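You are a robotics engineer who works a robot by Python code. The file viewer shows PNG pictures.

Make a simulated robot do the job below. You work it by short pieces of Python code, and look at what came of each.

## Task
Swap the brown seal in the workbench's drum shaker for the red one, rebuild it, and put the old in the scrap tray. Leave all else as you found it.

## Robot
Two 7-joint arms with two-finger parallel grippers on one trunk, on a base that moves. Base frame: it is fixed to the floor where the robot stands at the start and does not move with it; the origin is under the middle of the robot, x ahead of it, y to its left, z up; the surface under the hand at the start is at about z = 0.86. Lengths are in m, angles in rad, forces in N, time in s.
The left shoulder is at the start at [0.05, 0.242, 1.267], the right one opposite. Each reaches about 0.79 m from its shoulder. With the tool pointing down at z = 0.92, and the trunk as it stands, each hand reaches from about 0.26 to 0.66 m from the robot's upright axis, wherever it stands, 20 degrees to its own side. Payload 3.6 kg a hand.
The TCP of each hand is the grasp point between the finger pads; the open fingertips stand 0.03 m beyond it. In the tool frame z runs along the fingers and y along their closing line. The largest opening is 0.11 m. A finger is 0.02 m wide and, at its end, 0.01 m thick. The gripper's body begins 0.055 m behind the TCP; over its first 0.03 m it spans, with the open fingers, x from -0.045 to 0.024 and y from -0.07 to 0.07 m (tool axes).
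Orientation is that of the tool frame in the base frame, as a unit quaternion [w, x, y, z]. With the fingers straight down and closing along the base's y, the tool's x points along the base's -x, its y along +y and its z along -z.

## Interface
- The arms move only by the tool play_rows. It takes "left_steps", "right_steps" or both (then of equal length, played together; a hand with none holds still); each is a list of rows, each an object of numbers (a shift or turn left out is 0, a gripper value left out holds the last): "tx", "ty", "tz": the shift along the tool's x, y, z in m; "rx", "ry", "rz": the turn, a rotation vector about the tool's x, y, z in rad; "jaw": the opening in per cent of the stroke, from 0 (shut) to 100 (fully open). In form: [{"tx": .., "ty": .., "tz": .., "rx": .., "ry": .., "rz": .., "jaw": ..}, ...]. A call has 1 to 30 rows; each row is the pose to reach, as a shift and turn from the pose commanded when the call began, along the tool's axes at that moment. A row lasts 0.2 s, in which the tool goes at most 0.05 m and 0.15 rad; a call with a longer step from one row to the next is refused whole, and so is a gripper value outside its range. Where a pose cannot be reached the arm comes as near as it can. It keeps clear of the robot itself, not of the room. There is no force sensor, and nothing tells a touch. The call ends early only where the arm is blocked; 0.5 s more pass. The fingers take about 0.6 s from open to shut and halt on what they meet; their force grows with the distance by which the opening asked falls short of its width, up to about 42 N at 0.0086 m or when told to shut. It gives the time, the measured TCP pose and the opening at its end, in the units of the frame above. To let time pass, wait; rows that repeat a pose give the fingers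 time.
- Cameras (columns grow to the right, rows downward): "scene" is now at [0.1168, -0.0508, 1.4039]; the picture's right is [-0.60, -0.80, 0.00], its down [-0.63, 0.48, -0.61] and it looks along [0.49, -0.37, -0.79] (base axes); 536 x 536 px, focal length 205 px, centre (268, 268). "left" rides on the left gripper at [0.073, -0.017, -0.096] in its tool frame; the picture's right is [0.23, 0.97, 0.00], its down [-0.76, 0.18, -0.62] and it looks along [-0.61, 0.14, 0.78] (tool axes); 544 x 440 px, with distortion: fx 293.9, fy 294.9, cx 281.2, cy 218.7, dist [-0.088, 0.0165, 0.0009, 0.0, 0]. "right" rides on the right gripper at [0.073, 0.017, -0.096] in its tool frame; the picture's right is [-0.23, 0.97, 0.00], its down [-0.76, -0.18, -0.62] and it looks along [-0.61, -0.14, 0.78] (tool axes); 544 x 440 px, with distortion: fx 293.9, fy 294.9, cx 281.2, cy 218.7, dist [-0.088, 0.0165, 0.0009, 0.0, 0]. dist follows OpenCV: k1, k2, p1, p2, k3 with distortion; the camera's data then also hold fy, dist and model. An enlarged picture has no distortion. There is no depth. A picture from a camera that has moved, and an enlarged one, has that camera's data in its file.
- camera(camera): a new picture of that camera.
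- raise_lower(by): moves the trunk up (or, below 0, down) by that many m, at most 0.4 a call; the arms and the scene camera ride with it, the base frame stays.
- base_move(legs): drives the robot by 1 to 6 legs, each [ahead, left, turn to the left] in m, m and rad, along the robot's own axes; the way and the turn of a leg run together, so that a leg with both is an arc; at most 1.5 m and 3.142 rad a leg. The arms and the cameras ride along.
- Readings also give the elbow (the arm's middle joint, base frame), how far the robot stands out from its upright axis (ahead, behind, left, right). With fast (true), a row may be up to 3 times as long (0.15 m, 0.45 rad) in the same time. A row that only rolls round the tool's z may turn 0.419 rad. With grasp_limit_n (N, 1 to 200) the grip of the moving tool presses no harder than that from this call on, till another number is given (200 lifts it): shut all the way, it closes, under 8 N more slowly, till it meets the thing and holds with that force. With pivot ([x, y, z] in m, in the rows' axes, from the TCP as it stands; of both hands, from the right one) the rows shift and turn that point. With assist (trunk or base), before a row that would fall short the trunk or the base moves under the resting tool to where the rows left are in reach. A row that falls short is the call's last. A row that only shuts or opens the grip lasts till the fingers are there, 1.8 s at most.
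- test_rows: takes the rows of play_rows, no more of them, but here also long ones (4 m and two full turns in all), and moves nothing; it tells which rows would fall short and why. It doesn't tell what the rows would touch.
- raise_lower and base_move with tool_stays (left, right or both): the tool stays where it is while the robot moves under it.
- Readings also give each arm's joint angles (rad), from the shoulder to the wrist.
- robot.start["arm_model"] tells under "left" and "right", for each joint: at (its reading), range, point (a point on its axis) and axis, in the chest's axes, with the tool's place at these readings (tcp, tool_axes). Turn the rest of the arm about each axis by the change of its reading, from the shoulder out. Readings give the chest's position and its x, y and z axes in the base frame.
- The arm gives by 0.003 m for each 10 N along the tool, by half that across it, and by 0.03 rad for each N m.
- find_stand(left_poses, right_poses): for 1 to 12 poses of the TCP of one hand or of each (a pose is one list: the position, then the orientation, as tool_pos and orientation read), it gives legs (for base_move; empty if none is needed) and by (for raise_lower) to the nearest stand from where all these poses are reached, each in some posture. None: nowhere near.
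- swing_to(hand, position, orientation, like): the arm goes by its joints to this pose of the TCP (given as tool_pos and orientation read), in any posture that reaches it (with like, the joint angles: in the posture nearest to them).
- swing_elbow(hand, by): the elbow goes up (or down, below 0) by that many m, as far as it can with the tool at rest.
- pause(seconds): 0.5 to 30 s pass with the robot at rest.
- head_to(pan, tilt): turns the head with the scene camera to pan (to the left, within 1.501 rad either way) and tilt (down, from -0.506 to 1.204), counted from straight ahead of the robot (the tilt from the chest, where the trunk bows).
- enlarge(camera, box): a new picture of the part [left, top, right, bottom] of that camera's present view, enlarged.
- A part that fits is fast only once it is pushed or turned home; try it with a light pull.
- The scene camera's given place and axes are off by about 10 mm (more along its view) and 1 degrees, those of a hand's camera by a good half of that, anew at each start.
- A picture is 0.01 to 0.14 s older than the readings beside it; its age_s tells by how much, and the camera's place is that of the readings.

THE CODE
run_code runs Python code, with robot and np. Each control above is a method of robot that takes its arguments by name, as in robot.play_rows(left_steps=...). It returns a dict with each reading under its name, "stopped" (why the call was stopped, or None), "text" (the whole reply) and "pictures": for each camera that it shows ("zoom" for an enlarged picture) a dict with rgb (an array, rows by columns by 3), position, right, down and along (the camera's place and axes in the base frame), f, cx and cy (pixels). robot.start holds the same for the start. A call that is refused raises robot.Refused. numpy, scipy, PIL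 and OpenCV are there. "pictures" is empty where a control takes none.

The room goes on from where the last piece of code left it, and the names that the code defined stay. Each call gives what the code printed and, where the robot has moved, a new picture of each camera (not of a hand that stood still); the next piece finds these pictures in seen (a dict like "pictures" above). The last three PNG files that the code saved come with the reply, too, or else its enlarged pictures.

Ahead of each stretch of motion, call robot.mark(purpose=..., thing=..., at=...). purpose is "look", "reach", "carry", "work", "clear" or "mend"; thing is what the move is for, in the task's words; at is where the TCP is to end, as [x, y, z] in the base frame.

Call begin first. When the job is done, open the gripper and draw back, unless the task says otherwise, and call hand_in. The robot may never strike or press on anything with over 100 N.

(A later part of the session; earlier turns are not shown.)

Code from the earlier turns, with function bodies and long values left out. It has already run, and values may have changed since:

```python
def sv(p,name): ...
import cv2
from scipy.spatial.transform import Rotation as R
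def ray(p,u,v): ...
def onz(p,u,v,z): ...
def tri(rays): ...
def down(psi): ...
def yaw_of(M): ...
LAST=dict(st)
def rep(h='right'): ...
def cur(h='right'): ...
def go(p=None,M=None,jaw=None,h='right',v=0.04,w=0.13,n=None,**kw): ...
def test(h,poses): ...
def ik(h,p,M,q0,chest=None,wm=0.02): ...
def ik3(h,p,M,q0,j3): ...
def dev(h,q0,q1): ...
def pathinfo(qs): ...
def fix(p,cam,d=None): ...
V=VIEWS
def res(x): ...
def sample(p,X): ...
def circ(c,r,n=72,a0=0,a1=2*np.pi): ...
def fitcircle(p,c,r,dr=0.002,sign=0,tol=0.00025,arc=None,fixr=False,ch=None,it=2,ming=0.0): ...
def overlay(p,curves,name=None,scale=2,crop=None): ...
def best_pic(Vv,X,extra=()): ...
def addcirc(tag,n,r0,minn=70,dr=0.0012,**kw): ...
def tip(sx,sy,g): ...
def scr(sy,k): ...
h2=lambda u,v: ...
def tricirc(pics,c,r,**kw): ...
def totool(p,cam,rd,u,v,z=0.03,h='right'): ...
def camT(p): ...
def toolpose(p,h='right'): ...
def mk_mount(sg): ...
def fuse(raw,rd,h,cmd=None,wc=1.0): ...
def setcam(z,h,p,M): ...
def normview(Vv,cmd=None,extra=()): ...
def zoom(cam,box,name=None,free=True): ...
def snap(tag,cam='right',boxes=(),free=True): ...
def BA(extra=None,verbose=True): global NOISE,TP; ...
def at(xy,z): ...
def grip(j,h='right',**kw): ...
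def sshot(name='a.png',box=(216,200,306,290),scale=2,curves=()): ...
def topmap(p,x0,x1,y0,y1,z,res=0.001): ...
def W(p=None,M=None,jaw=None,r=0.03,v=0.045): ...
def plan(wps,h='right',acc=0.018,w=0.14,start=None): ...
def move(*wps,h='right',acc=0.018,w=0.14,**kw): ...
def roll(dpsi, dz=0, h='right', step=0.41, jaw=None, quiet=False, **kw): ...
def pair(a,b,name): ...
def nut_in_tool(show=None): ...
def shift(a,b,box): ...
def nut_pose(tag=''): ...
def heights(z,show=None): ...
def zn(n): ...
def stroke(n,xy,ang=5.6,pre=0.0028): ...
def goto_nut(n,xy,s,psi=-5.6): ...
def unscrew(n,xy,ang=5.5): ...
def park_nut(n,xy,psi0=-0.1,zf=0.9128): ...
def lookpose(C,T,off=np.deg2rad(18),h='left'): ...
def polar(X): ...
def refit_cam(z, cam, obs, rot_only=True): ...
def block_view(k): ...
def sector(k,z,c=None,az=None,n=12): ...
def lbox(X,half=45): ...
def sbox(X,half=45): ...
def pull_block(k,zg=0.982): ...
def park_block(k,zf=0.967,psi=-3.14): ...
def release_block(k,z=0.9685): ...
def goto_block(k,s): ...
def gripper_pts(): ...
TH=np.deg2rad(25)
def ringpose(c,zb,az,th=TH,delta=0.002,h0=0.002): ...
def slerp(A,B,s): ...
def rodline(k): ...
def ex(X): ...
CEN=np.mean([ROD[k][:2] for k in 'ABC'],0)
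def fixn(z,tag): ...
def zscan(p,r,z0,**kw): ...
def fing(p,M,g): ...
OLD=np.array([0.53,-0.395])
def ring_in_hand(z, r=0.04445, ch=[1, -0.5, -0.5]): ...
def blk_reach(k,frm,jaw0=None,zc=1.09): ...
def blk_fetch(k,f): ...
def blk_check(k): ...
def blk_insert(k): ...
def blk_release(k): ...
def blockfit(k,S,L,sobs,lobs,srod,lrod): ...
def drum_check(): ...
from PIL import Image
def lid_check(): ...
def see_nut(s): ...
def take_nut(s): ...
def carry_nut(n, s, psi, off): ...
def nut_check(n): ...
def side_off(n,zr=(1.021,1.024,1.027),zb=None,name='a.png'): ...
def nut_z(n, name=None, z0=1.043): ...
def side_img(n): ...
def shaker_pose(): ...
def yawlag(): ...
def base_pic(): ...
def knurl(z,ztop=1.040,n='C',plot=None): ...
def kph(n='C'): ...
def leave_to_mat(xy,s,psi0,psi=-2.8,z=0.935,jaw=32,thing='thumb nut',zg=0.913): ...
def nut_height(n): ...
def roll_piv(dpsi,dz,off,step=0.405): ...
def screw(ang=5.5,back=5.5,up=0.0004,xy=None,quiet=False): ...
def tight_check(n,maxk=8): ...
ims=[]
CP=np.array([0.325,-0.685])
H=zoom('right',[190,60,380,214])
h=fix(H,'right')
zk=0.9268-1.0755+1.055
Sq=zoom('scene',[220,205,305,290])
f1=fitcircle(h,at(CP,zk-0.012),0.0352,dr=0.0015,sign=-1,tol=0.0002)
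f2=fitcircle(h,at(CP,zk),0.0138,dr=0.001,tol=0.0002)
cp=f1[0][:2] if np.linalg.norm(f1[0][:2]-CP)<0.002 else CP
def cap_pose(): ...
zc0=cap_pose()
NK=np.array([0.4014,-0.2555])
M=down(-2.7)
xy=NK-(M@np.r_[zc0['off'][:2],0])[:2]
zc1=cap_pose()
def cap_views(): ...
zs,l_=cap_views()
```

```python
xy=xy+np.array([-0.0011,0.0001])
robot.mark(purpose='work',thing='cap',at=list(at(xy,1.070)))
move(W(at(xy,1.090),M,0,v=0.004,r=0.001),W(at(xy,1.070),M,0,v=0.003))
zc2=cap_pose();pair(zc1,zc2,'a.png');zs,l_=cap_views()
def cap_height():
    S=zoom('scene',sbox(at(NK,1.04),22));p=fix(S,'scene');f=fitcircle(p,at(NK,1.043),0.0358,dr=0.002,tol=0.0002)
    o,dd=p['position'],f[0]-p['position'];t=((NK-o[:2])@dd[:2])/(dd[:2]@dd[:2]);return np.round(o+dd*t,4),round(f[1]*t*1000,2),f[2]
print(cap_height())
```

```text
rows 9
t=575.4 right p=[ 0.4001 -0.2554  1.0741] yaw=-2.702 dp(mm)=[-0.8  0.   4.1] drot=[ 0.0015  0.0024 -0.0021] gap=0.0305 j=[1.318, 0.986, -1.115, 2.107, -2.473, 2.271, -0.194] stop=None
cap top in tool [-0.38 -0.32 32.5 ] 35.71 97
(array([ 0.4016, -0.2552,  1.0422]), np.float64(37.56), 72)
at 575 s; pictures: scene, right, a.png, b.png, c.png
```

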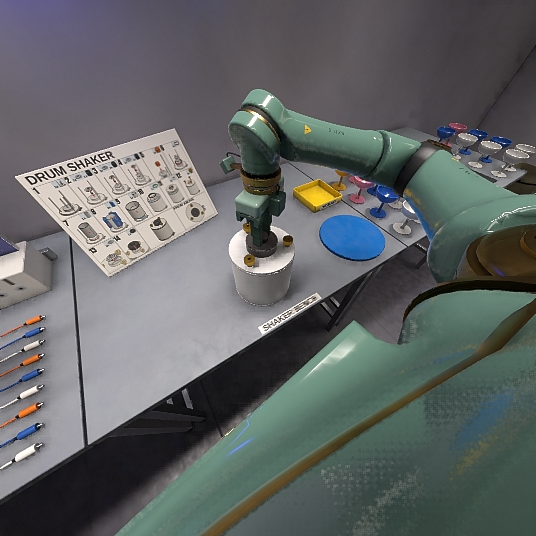

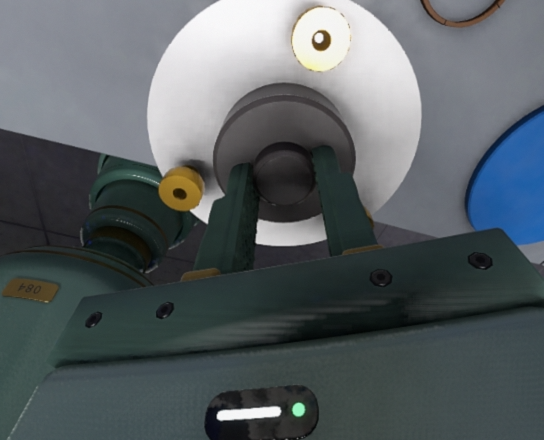

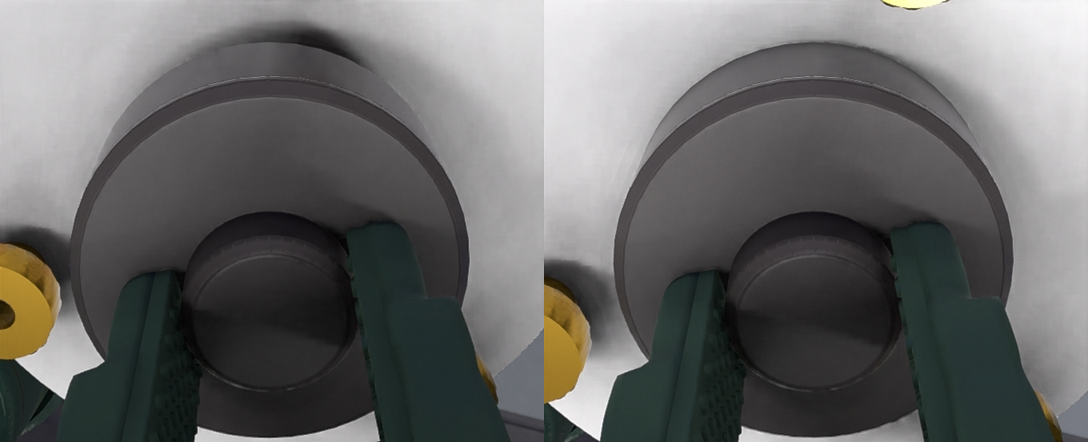

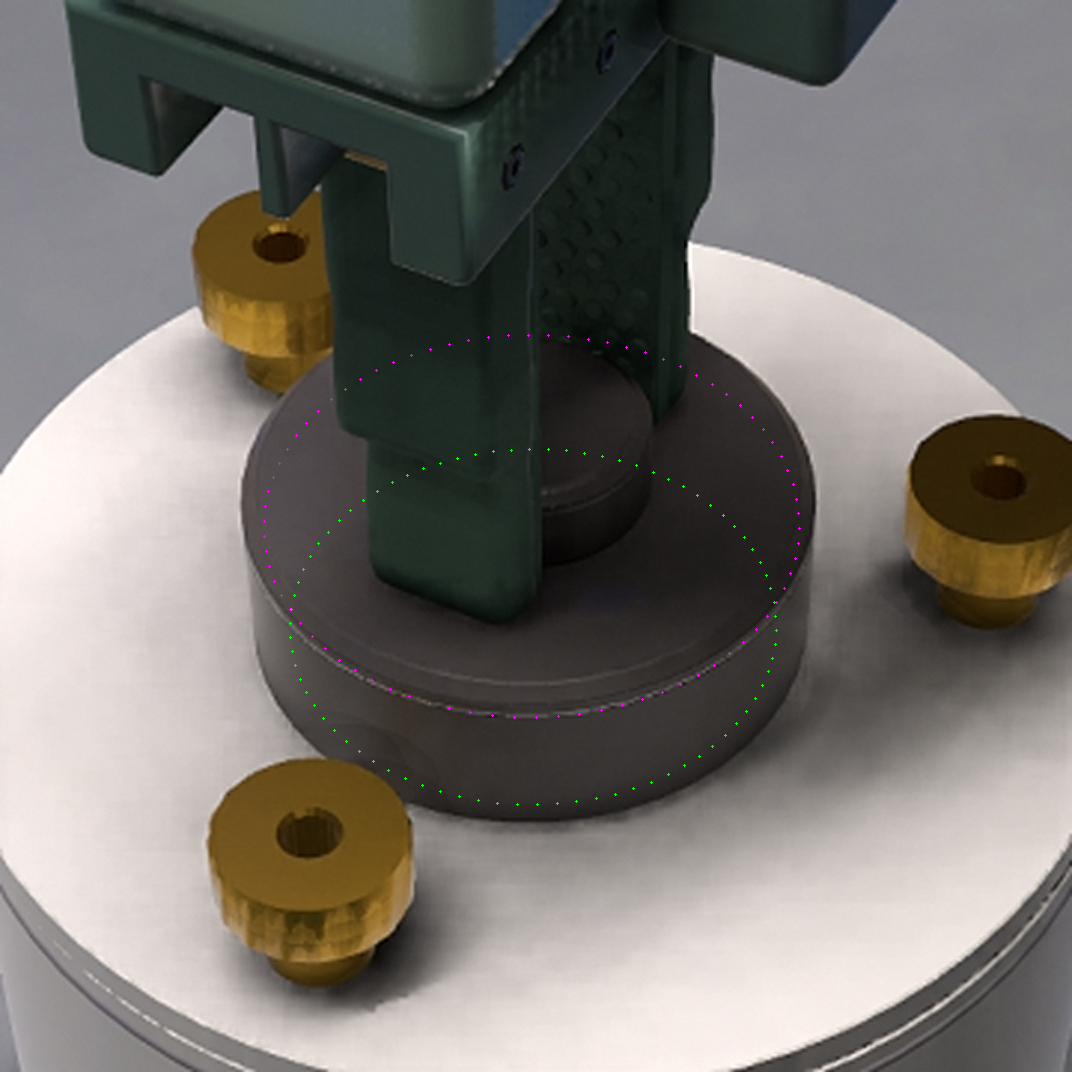

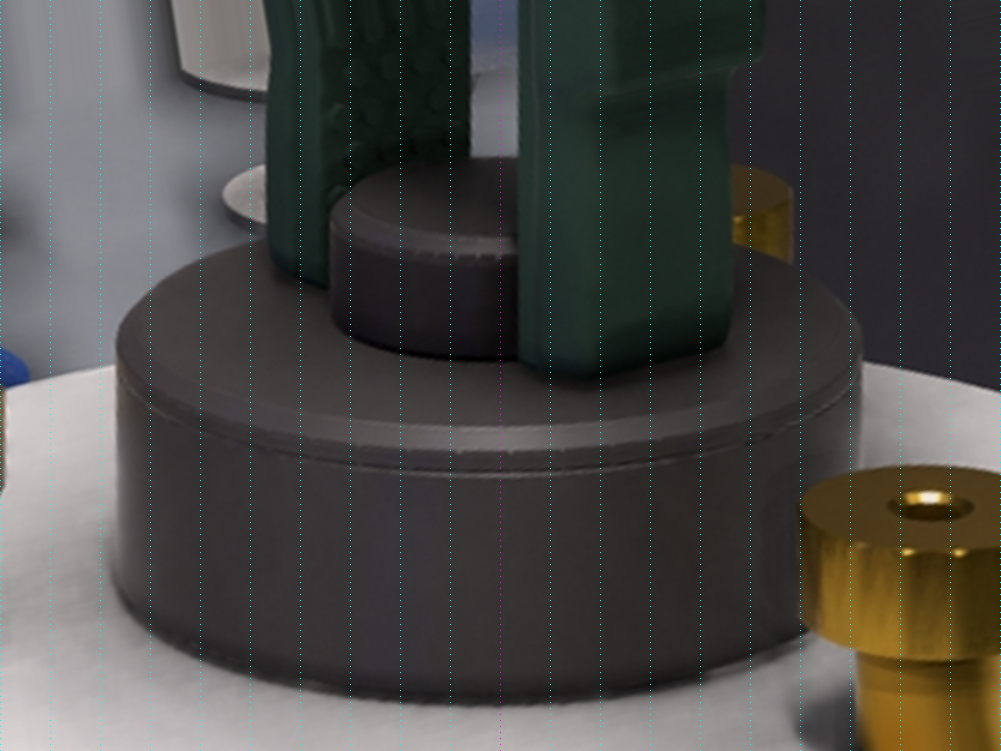

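```python
def cap_side():
    L=zoom('left',lbox(at(NK,1.035),25));return L
L0=cap_side()
go(at(xy,1.0768),n=3)
L1=cap_side();pair(L0,L1,'a.png')
print(L0['rgb'].shape)
```

```text
t=576.3 right p=[ 0.4009 -0.2553  1.0768] yaw=-2.702 dp(mm)=[0.  0.1 0. ] drot=[-0.0004  0.002  -0.0021] gap=0.0305 j=[1.325, 0.986, -1.117, 2.107, -2.471, 2.276, -0.197] stop=None
(442, 544, 3)
at 576 s; pictures: scene, a.png
```

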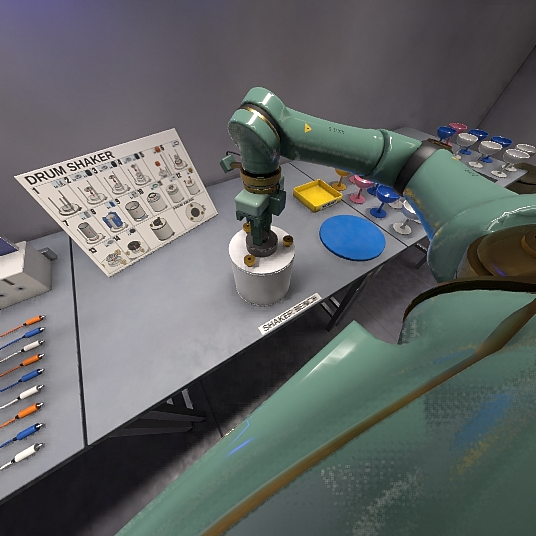

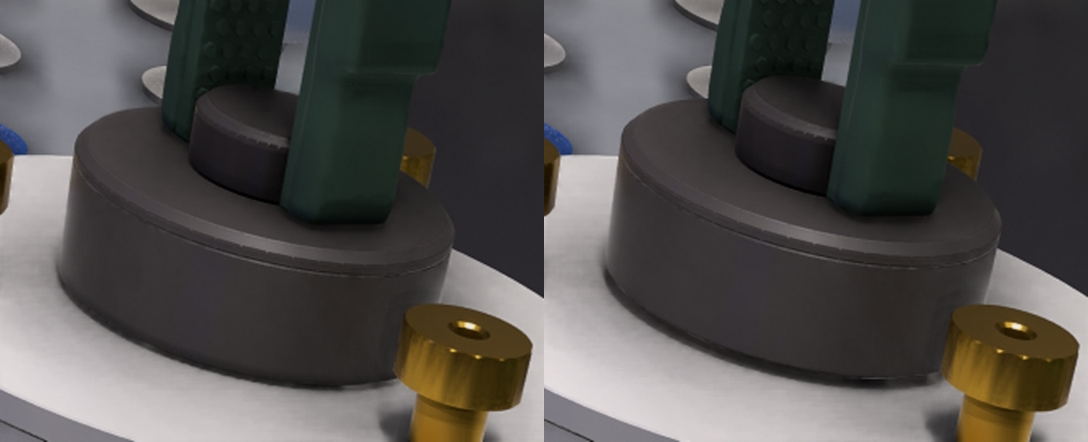

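```python
print(shift(L0,L1,(80,200,280,300)),shift(L0,L1,(410,300,530,400)))
for k in ['s0','s3','r3','r4']:
    print(k,len(V[k]['zs']),[ (round(z['f']),round(z['cx']),round(z['cy'])) for z in V[k]['zs']])
zoom('scene',[95,205,215,280],'a.png')
zoom('scene',[105,225,165,280],'b.png')
```

```text
[ 3.19 -8.08  0.99] [3.01 0.52 0.99]
s0 1 [(847, 280, 322)]
s3 2 [(1223, 310, 298), (688, 94, 412)]
r3 7 [(686, 735, 573), (712, 742, 242), (740, 297, 584), (784, 298, 242), (696, -150, 576), (724, -156, 242), (708, 262, 559)]
r4 7 [(686, 735, 573), (712, 742, 242), (740, 297, 584), (784, 298, 242), (696, -150, 576), (724, -156, 242), (733, 288, 412)]
at 576 s; pictures: a.png, b.png
```

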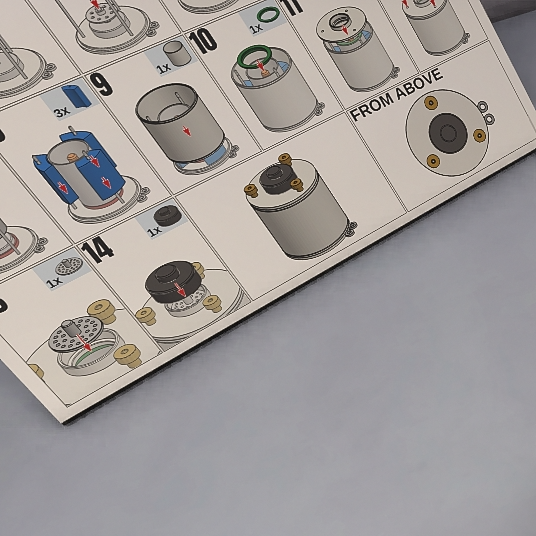

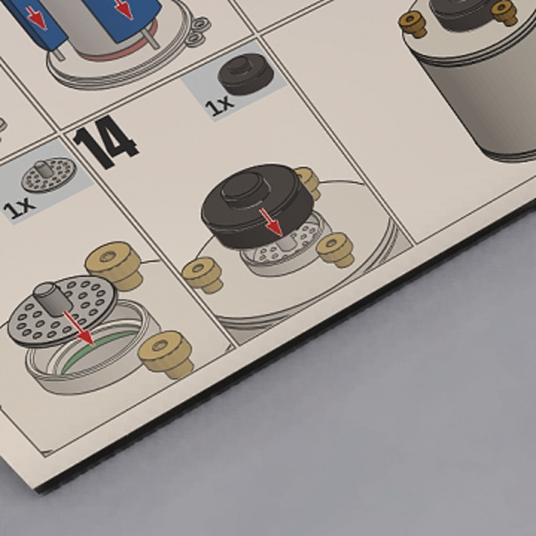

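```python
def rel_height(p,name=None):
    fl=fitcircle(p,at(CEN,1.018),0.080,dr=0.003,tol=0.0002)
    ax=fl[0][:2];out=[fl]
    for r,z0 in((0.0376,1.0422),):
        f=fitcircle(p,at(ax,z0),r,dr=0.002,tol=0.0002)
        o,dd=p['position'],f[0]-p['position'];t=((ax-o[:2])@dd[:2])/(dd[:2]@dd[:2]);out.append((np.round(o+dd*t,4),round(f[1]*t*1000,2),f[2]))
    # rectified side view
    o=p['position'];d=ax-o[:2];d/=np.linalg.norm(d);u=np.array([d[1],-d[0],0])
    ss_=np.linspace(-0.05,0.05,601);zz=np.linspace(1.09,0.92,1021)
    X=at(ax,0)+ss_[None,:,None]*u+zz[:,None,None]*np.array([0,0,1.])
    col,ok=sample(p,X);im=col.astype(np.uint8).copy()
    for k in range(0,1021,60): im[k,::6]=(0,255,255)
    return out,im
o0,im0=rel_height(fix(V['s3']['zs'][0],'scene'));o1,im1=rel_height(zs)
o2,im2=rel_height(fix(zoom('scene',[232,212,292,272]),'scene'))
print(o0);print(o1);print(o2)
Image.fromarray(np.hstack([im0,im1,im2])).save('a.png')
```

```text
[(array([ 0.4013, -0.2556,  1.018 ]), np.float64(0.08006996714350077), 91), (array([ 0.4013, -0.2556,  1.0409]), np.float64(37.94), 72)]
[(array([ 0.4013, -0.2557,  1.018 ]), np.float64(0.08004349852084156), 53), (array([ 0.4016, -0.2552,  1.0422]), np.float64(37.57), 61)]
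[(array([ 0.4012, -0.2556,  1.018 ]), np.float64(0.08004501252136384), 49), (array([ 0.4015, -0.2552,  1.0442]), np.float64(37.49), 59)]
at 576 s; pictures: a.png
```

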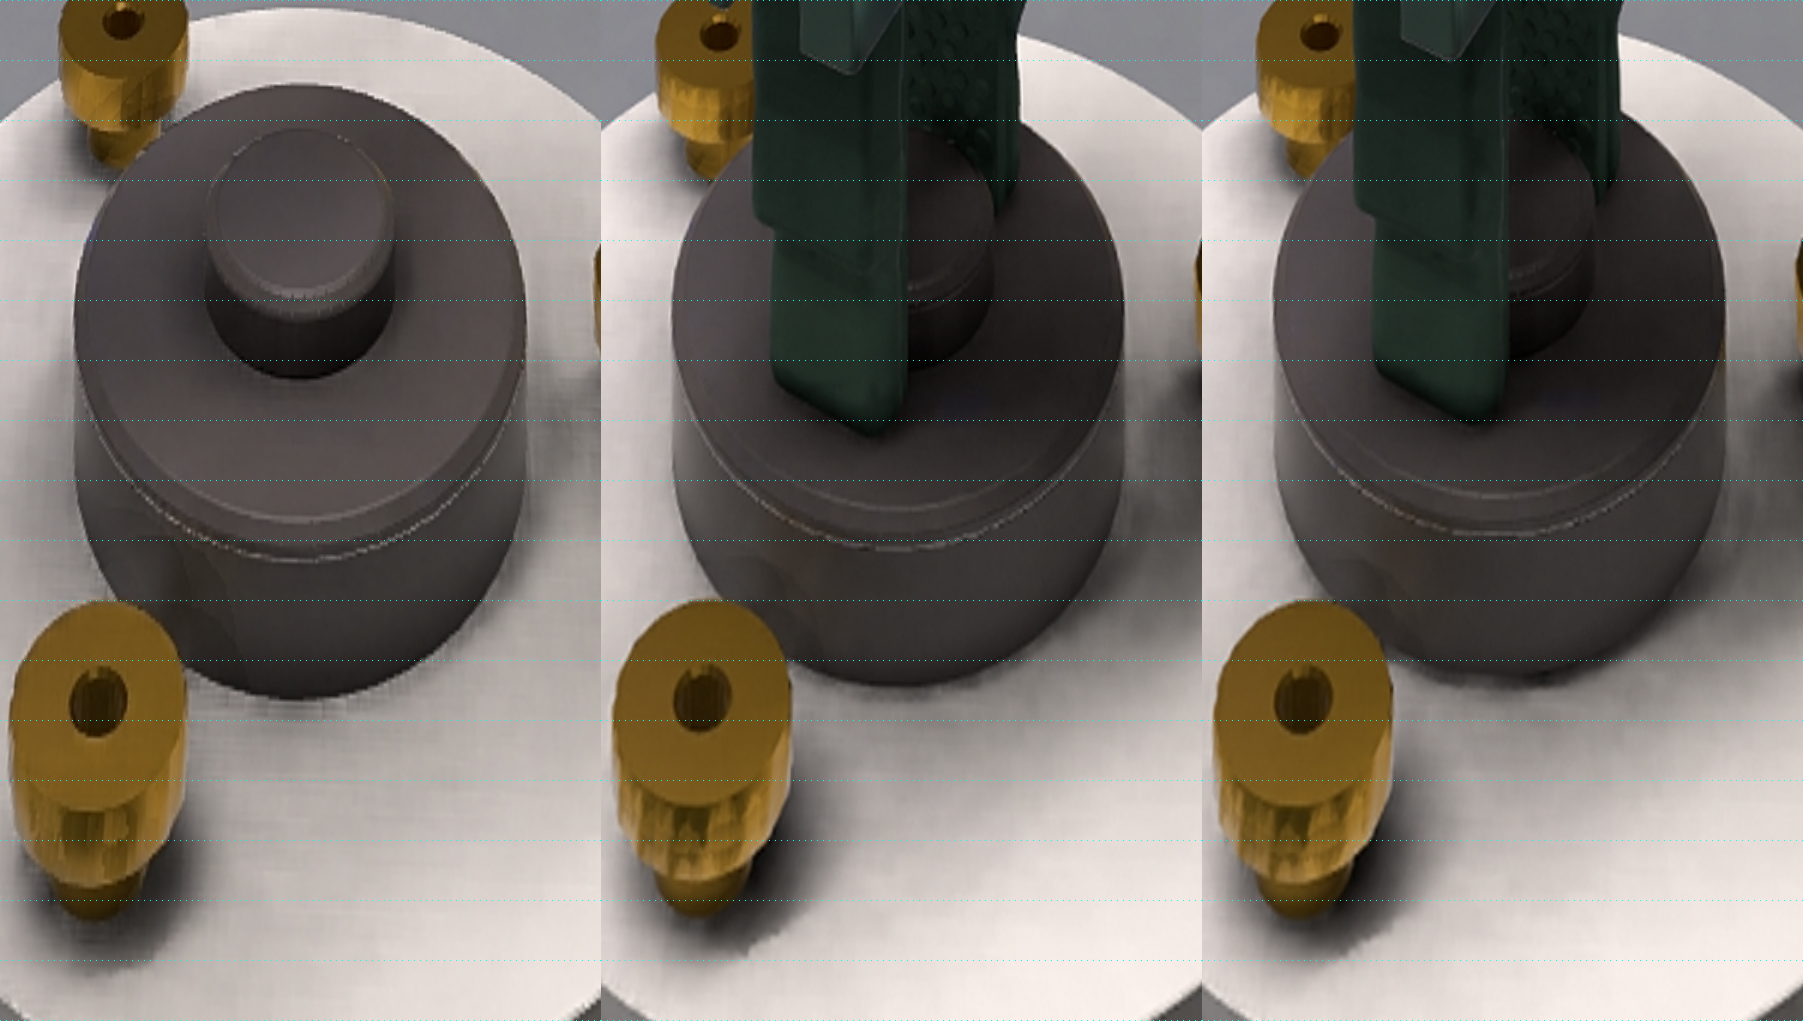

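```python
def fit_multi(pics,c,r,**kw):
    return [fitcircle(p,c,r,**kw) for p in pics]
def cap_vs_lid(full,zc,zc_guess):
    out={}
    fl=fitcircle(full,at(CEN,1.018),0.080,dr=0.002,tol=0.0002,sign=-1)
    o=full['position'];zl=o[2]+(1.018-o[2])*0.080/fl[1];cl=o+(fl[0]-o)*0.080/fl[1]
    fc=fitcircle(zc,at(CEN,zc_guess),0.0357,dr=0.0012,sign=-1,tol=0.00015)
    o=zc['position'];cc=o+(fc[0]-o)*0.0357/fc[1]
    print('lid',np.round(cl,4),fl[1:],'cap',np.round(cc,4),fc[1:],'diff mm',np.round((cc-cl)*1000,2))
r4=V['r4'];print(r4['read']['right_tool_pos'])
zs4=[fix(z,'right') for z in r4['zs']];f4=fix(r4['full'],'right')
cap_vs_lid(f4,zs4[-1],1.043)
r3=V['r3'];print(r3['read']['right_tool_pos']);cap_vs_lid(fix(r3['full'],'right'),fix(r3['zs'][-1],'right'),1.043)
Vn=snap('r20','right',[[190,70,380,224],[120,0,450,267]])
cap_vs_lid(fix(Vn['full'],'right'),fix(Vn['zs'][0],'right'),1.0445)
cap_vs_lid(fix(Vn['zs'][1],'right'),fix(Vn['zs'][0],'right'),1.0445)
cap_vs_lid(zs4[-1],zs4[-1],1.043)
pair(r4['zs'][-1],Vn['zs'][1],'a.png') if r4['zs'][-1]['rgb'].shape==Vn['zs'][1]['rgb'].shape else (sv(r4['zs'][-1],'a.png'),sv(Vn['zs'][1],'b.png'))
```

```text
[0.4034, -0.257, 1.0942]
lid [ 0.4013 -0.2555  1.0185] (np.float64(0.08021262072766615), 66) cap [ 0.4003 -0.2559  1.0416] (np.float64(0.03537004077495132), 97) diff mm [-1.06 -0.35 23.08]
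[0.4051, -0.2701, 1.1798]
lid [ 0.4015 -0.2554  1.0177] (np.float64(0.07991535132171004), 56) cap [ 0.4014 -0.2563  1.0404] (np.float64(0.03532291203126093), 120) diff mm [-0.06 -0.95 22.71]
lid [ 0.401  -0.2555  1.0183] (np.float64(0.08016153235273868), 67) cap [ 0.4004 -0.2556  1.0444] (np.float64(0.035682159447392975), 102) diff mm [-0.58 -0.12 26.1 ]
lid [ 0.4009 -0.2556  1.0185] (np.float64(0.08024626195399341), 85) cap [ 0.4004 -0.2556  1.0444] (np.float64(0.035682159447392975), 102) diff mm [-0.5   0.02 25.93]
lid [ 0.4014 -0.2557  1.0187] (np.float64(0.08030810410143284), 19) cap [ 0.4003 -0.2559  1.0416] (np.float64(0.03537004077495132), 97) diff mm [-1.12 -0.18 22.86]
at 576 s; pictures: a.png
```

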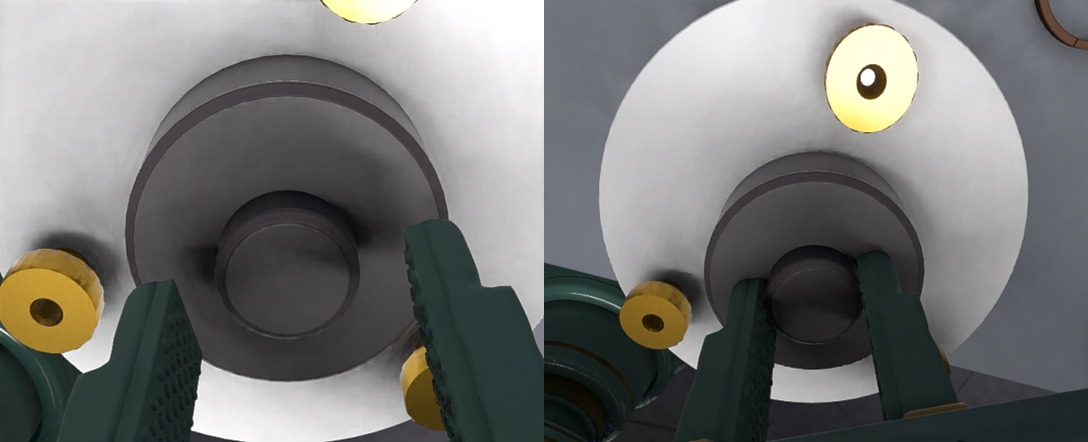

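```python
xy=xy+np.array([-0.0002,-0.0001])
robot.mark(purpose='work',thing='cap',at=list(at(xy,1.0635)))
move(W(at(xy,1.091),M,0,v=0.008,r=0.0),W(at(xy,1.0635),M,0,v=0.004))
L2=cap_side();pair(L0,L2,'a.png')
print('cap',shift(L0,L2,(80,200,280,300)),'nut',shift(L0,L2,(410,300,530,400)))
Vn=snap('r21','right',[[190,70,380,224],[120,0,450,267]],free=False)
cap_vs_lid(fix(Vn['zs'][1],'right'),fix(Vn['zs'][0],'right'),1.042)
```

```text
rows 10
t=578.5 right p=[ 0.4009 -0.2554  1.074 ] yaw=-2.702 dp(mm)=[ 0.2  0.1 10.5] drot=[ 0.0004 -0.002  -0.0021] gap=0.0305 j=[1.316, 0.99, -1.119, 2.107, -2.471, 2.258, -0.188] stop=None
cap [-3.87  4.95  0.99] nut [-3.07  0.63  0.99]
lid [ 0.4015 -0.2557  1.0177] (np.float64(0.07984552740169594), 87) cap [ 0.4005 -0.2559  1.041 ] (np.float64(0.035438462900048893), 97) diff mm [-1.   -0.22 23.31]
at 579 s; pictures: scene, a.png
```

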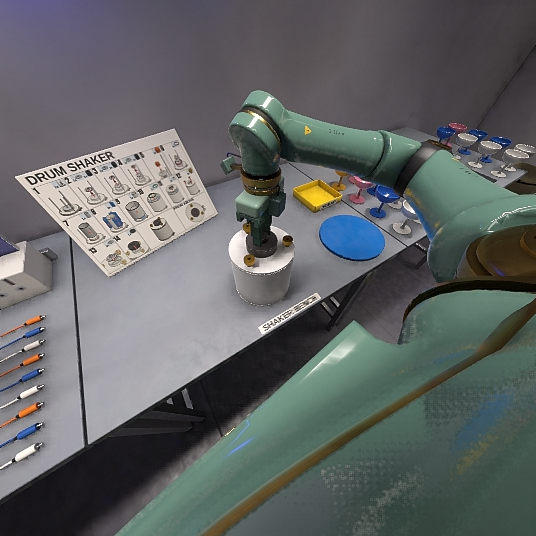

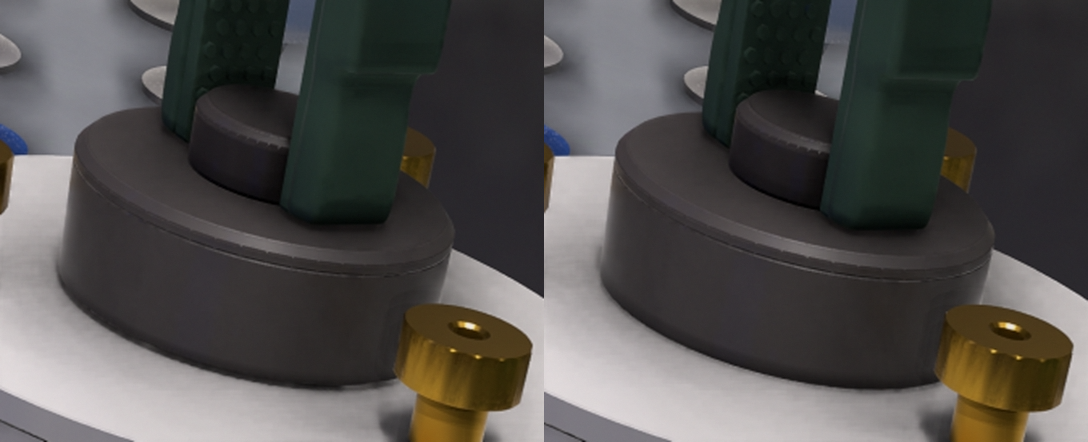

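```python
go(at(xy,1.0760),n=4)
L3=cap_side();pair(L2,L3,'a.png')
print('cap',shift(L2,L3,(80,200,280,300)),'nut',shift(L2,L3,(410,300,530,400)),'finger',shift(L2,L3,(300,40,440,120)))
Vn=snap('r22','right',[[190,70,380,224],[120,0,450,267]],free=False)
cap_vs_lid(fix(Vn['zs'][1],'right'),fix(Vn['zs'][0],'right'),1.042)
```

```text
t=579.5 right p=[ 0.401  -0.2554  1.074 ] yaw=-2.702 dp(mm)=[ 0.3  0.1 -2. ] drot=[ 0.0004 -0.002  -0.0021] gap=0.0305 j=[1.319, 0.991, -1.119, 2.115, -2.468, 2.26, -0.183] stop=None
cap [ 9.46 -0.18  0.99] nut [7.94 0.01 1.  ] finger [ 8.09 -0.01  0.99]
lid [ 0.4016 -0.2557  1.0177] (np.float64(0.07984266931327041), 83) cap [ 0.4006 -0.2559  1.0411] (np.float64(0.03545449134298538), 95) diff mm [-0.95 -0.21 23.37]
at 580 s; pictures: scene, a.png
```

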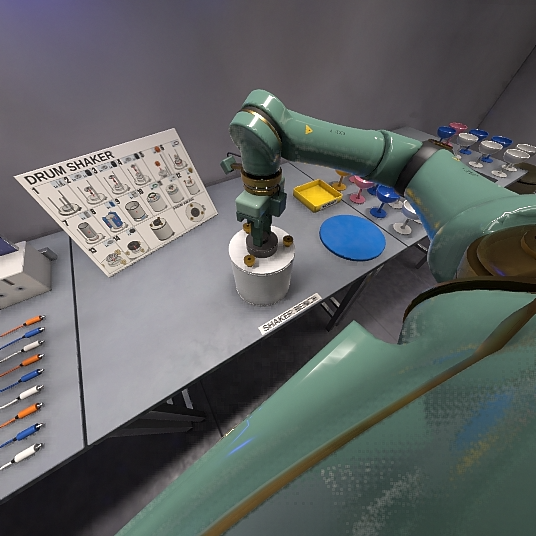

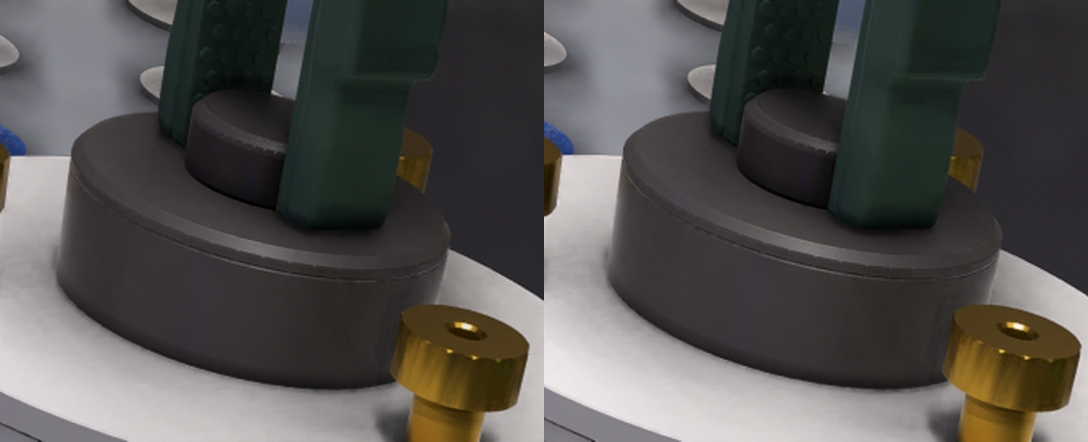

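```python
T=zoom('scene',[285,165,355,235]);t_=fix(T,'scene');Image.fromarray(cv2.resize(T['rgb'],None,fx=2,fy=2,interpolation=cv2.INTER_CUBIC)).save('a.png')
TL=zoom('left',[130,45,220,140]);tl=fix(TL,'left');Image.fromarray(cv2.resize(TL['rgb'],None,fx=2,fy=2,interpolation=cv2.INTER_CUBIC)).save('b.png');print(TL['rgb'].shape)
print(OLD,fitcircle(tl,at(OLD[:2],0.867),0.0445,dr=0.004))
```

```text
(442, 544, 3)
[ 0.53  -0.395] (array([ 0.531, -0.395,  0.867]), np.float64(0.04419594214818151), 73)
at 580 s; pictures: a.png, b.png
```

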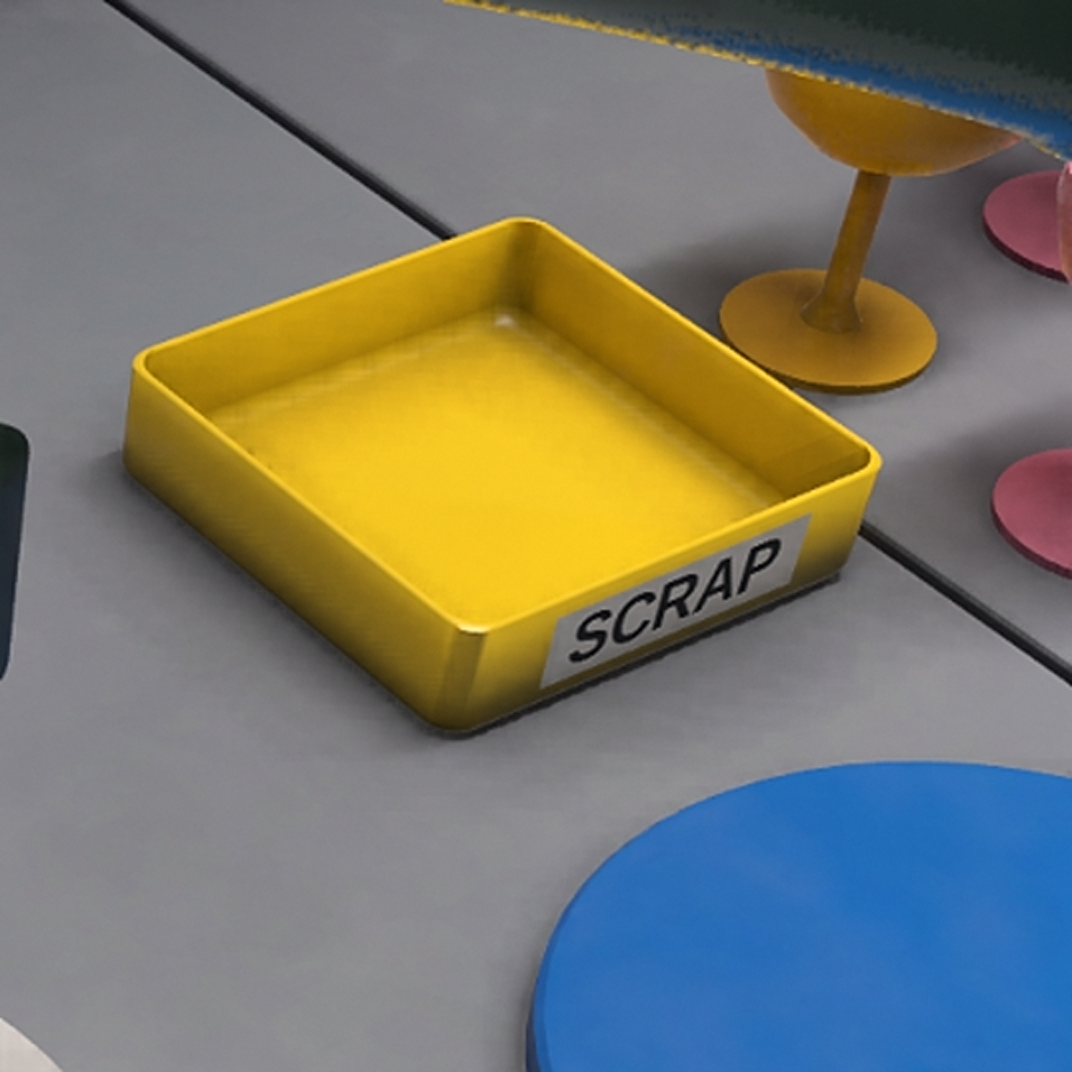

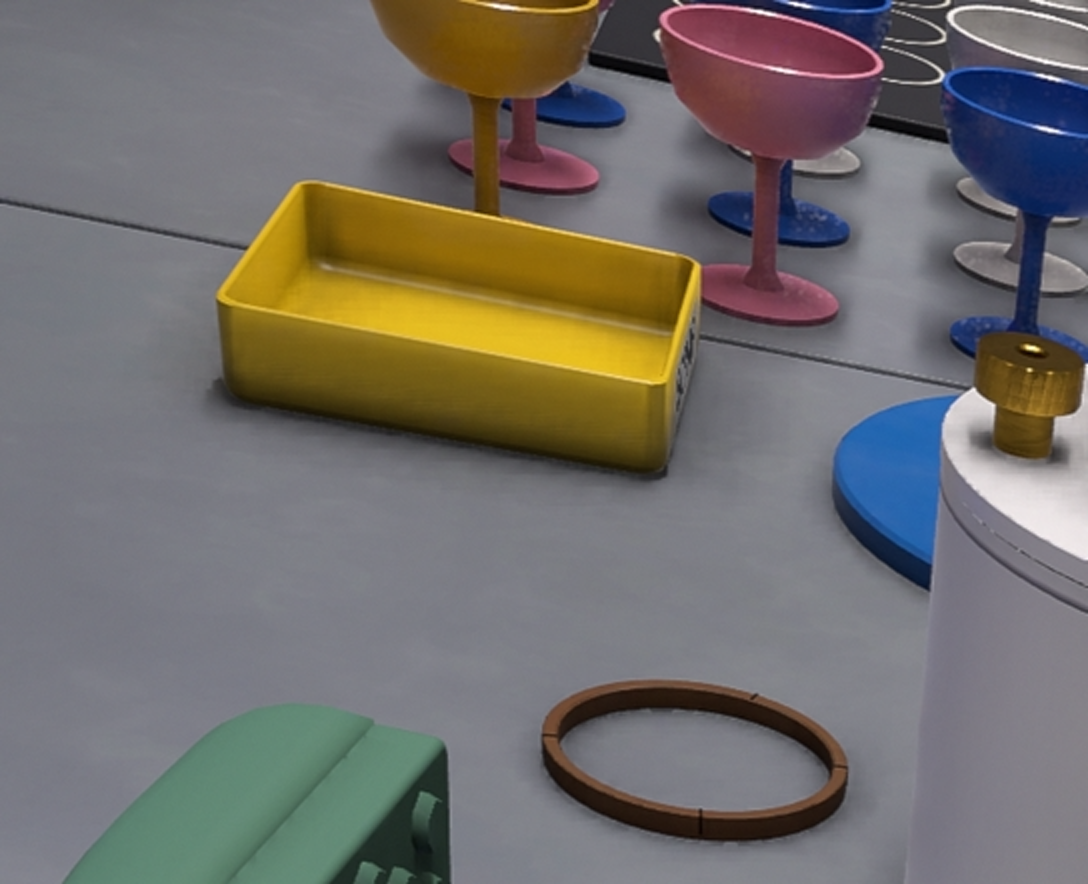

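```python
def tr2(a,b):
    X,e=tri([ray(t_,a[0]/2,a[1]/2),ray(tl,b[0]/2,b[1]/2)]);return np.round(X,4),np.round(np.array(e)*1000,1)
cs={'near(-x,+y)':((468,630),(660,384)),'(+x,+y)':((138,360),(221,298)),'(+x,-y)':((524,219),(304,183)),'(-x,-y)':((878,461),(697,261))}
for k,(a,b) in cs.items():print(k,tr2(a,b))
print('floor far corner',tr2((505,320),(325,266)))
print('goblet foot',onz(t_,828/2,326/2,0.862),'bowl bottom',tr2((874,172),(486,97)))
print('pink foot',onz(tl,764/2,290/2,0.862),'pink rim', [tr for tr in [onz(tl,660/2,25/2,0.97),onz(tl,882/2,65/2,0.97)]])
print(TH)
```

```text
near(-x,+y) (array([ 0.5428, -0.6226,  0.8926]), array([0.3, 0.3]))
(+x,+y) (array([ 0.6865, -0.6398,  0.8917]), array([0., 0.]))
(+x,-y) (array([ 0.6737, -0.782 ,  0.891 ]), array([0.4, 0.4]))
(-x,-y) (array([ 0.5289, -0.7671,  0.8922]), array([0.3, 0.3]))
floor far corner (array([ 0.6674, -0.7754,  0.864 ]), array([0.5, 0.5]))
goblet foot [ 0.6095 -0.8552  0.862 ] bowl bottom (array([ 0.61  , -0.8539,  0.9125]), array([1.8, 1.8]))
pink foot [ 0.4996 -0.8425  0.862 ] pink rim [array([ 0.5443, -0.7808,  0.97  ]), array([ 0.4609, -0.7887,  0.97  ])]
0.4363323129985824
at 580 s; pictures: none, as the robot has not moved
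```

```python
TR=np.array([0.608,-0.703]);OL=np.array([0.5305,-0.395])
q0=np.array(LAST['right_joint angles'])
for sl in (25,30,35,40):
    th=np.radians(90-sl)
    p1,M1=ringpose(OL,0.859,0.44,th,delta=-0.0015,h0=0.0015)
    p2,M2=ringpose(TR,0.862,-0.89,th,delta=-0.0015,h0=0.002)
    q1,e1,m1,pts1=ik('right',p1,M1,q0);q2,e2,m2,pts2=ik('right',p2,M2,q1);q3,e3,m3,_=ik('right',p2+[0,0,0.06],M2,q2)
    print(sl,np.round(q1,2),round(e1,4),'|',np.round(q2,2),round(e2,4),'|',np.round(q3,2),round(e3,4))
    ps=[(at(xy,1.12),M,40),(p1+[0,0,0.2],M1,90),(p1+[0,0,0.03],M1,90),(p1,M1,90),(p1+[0,0,0.08],M1,0),(p2+[0,0,0.08],M2,0),(p2,M2,0)]
    test('right',ps)
```

```text
25 [ 1.14  1.11 -1.45  1.49 -1.99  0.89 -0.29] 0.0 | [ 1.26  0.73 -1.42  0.19 -1.93  0.83  0.22] 0.0436 | [ 1.37  0.75 -1.42  0.19 -2.01  0.97  0.15] 0.0313
right hand would fall short: row 6, 7 (row 6: the arm is stretched; short by 0.054 m and 0.244 rad; the last pose is in reach with the trunk moved by -0.15 m; with assist the robot looks for a place from which the rows are in reach)
30 [ 1.06  1.15 -1.39  1.52 -1.97  0.77 -0.27] 0.0 | [ 1.2   0.71 -1.04  0.19 -2.31  0.8   0.26] 0.0354 | [ 1.33  0.73 -1.19  0.19 -2.25  0.93  0.18] 0.0223
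right hand would fall short: row 6, 7 (row 6: the arm is stretched; short by 0.035 m and 0.14 rad; the last pose is in reach with the trunk moved by -0.1 m; with assist the robot looks for a place from which the rows are in reach)
35 [ 0.97  1.18 -1.33  1.55 -1.94  0.64 -0.26] 0.0 | [ 1.18  0.7  -1.04  0.19 -2.35  0.72  0.34] 0.0275 | [ 1.32  0.72 -1.24  0.2  -2.22  0.86  0.26] 0.0135
right hand would fall short: row 6, 7 (row 6: the arm is stretched; short by 0.016 m and 0.07 rad; the last pose is in reach with the trunk moved by -0.2 m; with assist the robot looks for a place from which the rows are in reach)
40 [ 0.88  1.2  -1.26  1.56 -1.89  0.52 -0.26] 0.0 | [ 1.16  0.69 -1.02  0.2  -2.43  0.65  0.44] 0.0201 | [ 1.31  0.72 -1.34  0.2  -2.18  0.77  0.35] 0.0049
right hand would fall short: row 7 (row 7: the arm is stretched; short by 0.078 m and 0.0 rad; the last pose is in reach with the trunk moved by -0.15 m; with assist the robot looks for a place from which the rows are in reach)
at 580 s; pictures: scene
```

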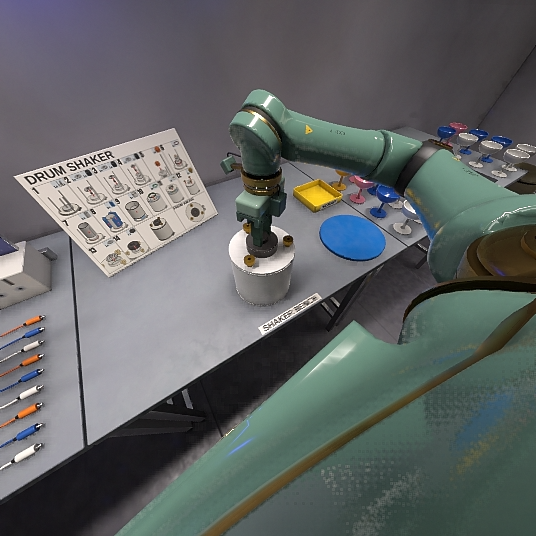

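```python
print(LAST['rtext'])
def P7(p,M):
    q=R.from_matrix(M).as_quat();return [float(v) for v in (*p,q[3],q[0],q[1],q[2])]
for sl in (0,20,30,35,40,45):
    th=np.radians(90-sl)
    p1,M1=ringpose(OL,0.859,0.44,th,delta=-0.0015,h0=0.0015)
    p2,M2=ringpose(TR+np.array([-0.003,0.004]),0.862,-0.89,th,delta=-0.0015,h0=0.002)
    r=robot.find_stand(right_poses=[P7(p1,M1),P7(p2,M2),P7(p2+[0,0,0.06],M2)]);print(sl,r['text'])
```

```text
t: 579.5
left_tool_pos: [0.5121, 0.2754, 1.1637]
left_orientation: [-0.542, -0.448, 0.57, -0.426]
left_finger_gap: 0.1097
left_joint angles: [1.552, 0.89, -1.66, 1.012, -0.735, 2.063, -2.461]
left_elbow: [0.2712, 0.4652, 1.2287]
right_tool_pos: [0.401, -0.2554, 1.074]
right_orientation: [0.0, 0.976, 0.218, 0.001]
right_finger_gap: 0.0305
right_joint angles: [1.319, 0.991, -1.119, 2.115, -2.468, 2.26, -0.183]
right_elbow: [0.2383, -0.4862, 1.2006]
right joints allow a turn about the tool's z of: [3.491, -2.967]
trunk travel left (down, up): [-0.368, 0.395]
robot x, y, heading: [0.0007, 0.0017, -0.0]
stands out: [0.618, 0.281, 0.537, 0.561]
chest position: [0.0343, 0.0004, 1.2555]
chest axes: [[0.9956, 0.0001, -0.0938], [-0.0001, 1.0, 0.0003], [0.0938, -0.0003, 0.9956]]
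head pan, tilt: [-0.648, 0.915]
0 legs: [[0.075, -0.3, 0.0]]
by: -0.1
20 legs: [[0.15, -0.15, 0.0]]
by: 0.0
30 legs: [[0.15, -0.15, 0.0]]
by: 0.0
35 legs: [[0.075, -0.075, 0.0]]
by: -0.1
40 legs: [[0.075, -0.075, 0.0]]
by: -0.1
45 legs: [[0.075, -0.075, 0.0]]
by: -0.1
at 580 s; pictures: scene
```

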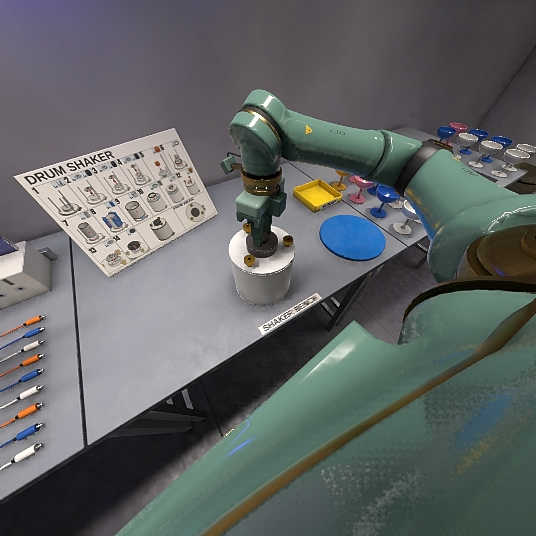

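```python
def bright(im,g=0.5): return (255*(im/255.)**g).astype(np.uint8)
S=zoom('scene',[300,225,440,365]);s_=fix(S,'scene');Image.fromarray(cv2.resize(bright(S['rgb']),None,fx=2,fy=2)).save('a.png')
Lf=zoom('left',[270,100,544,322]);lf=fix(Lf,'left');Image.fromarray(cv2.resize(bright(Lf['rgb']),None,fx=2,fy=2)).save('b.png')
Rf=zoom('right',[0,90,272,310]);rf=fix(Rf,'right');Image.fromarray(cv2.resize(bright(Rf['rgb']),None,fx=2,fy=2)).save('c.png')
```

```text
at 580 s; pictures: a.png, b.png, c.png
```

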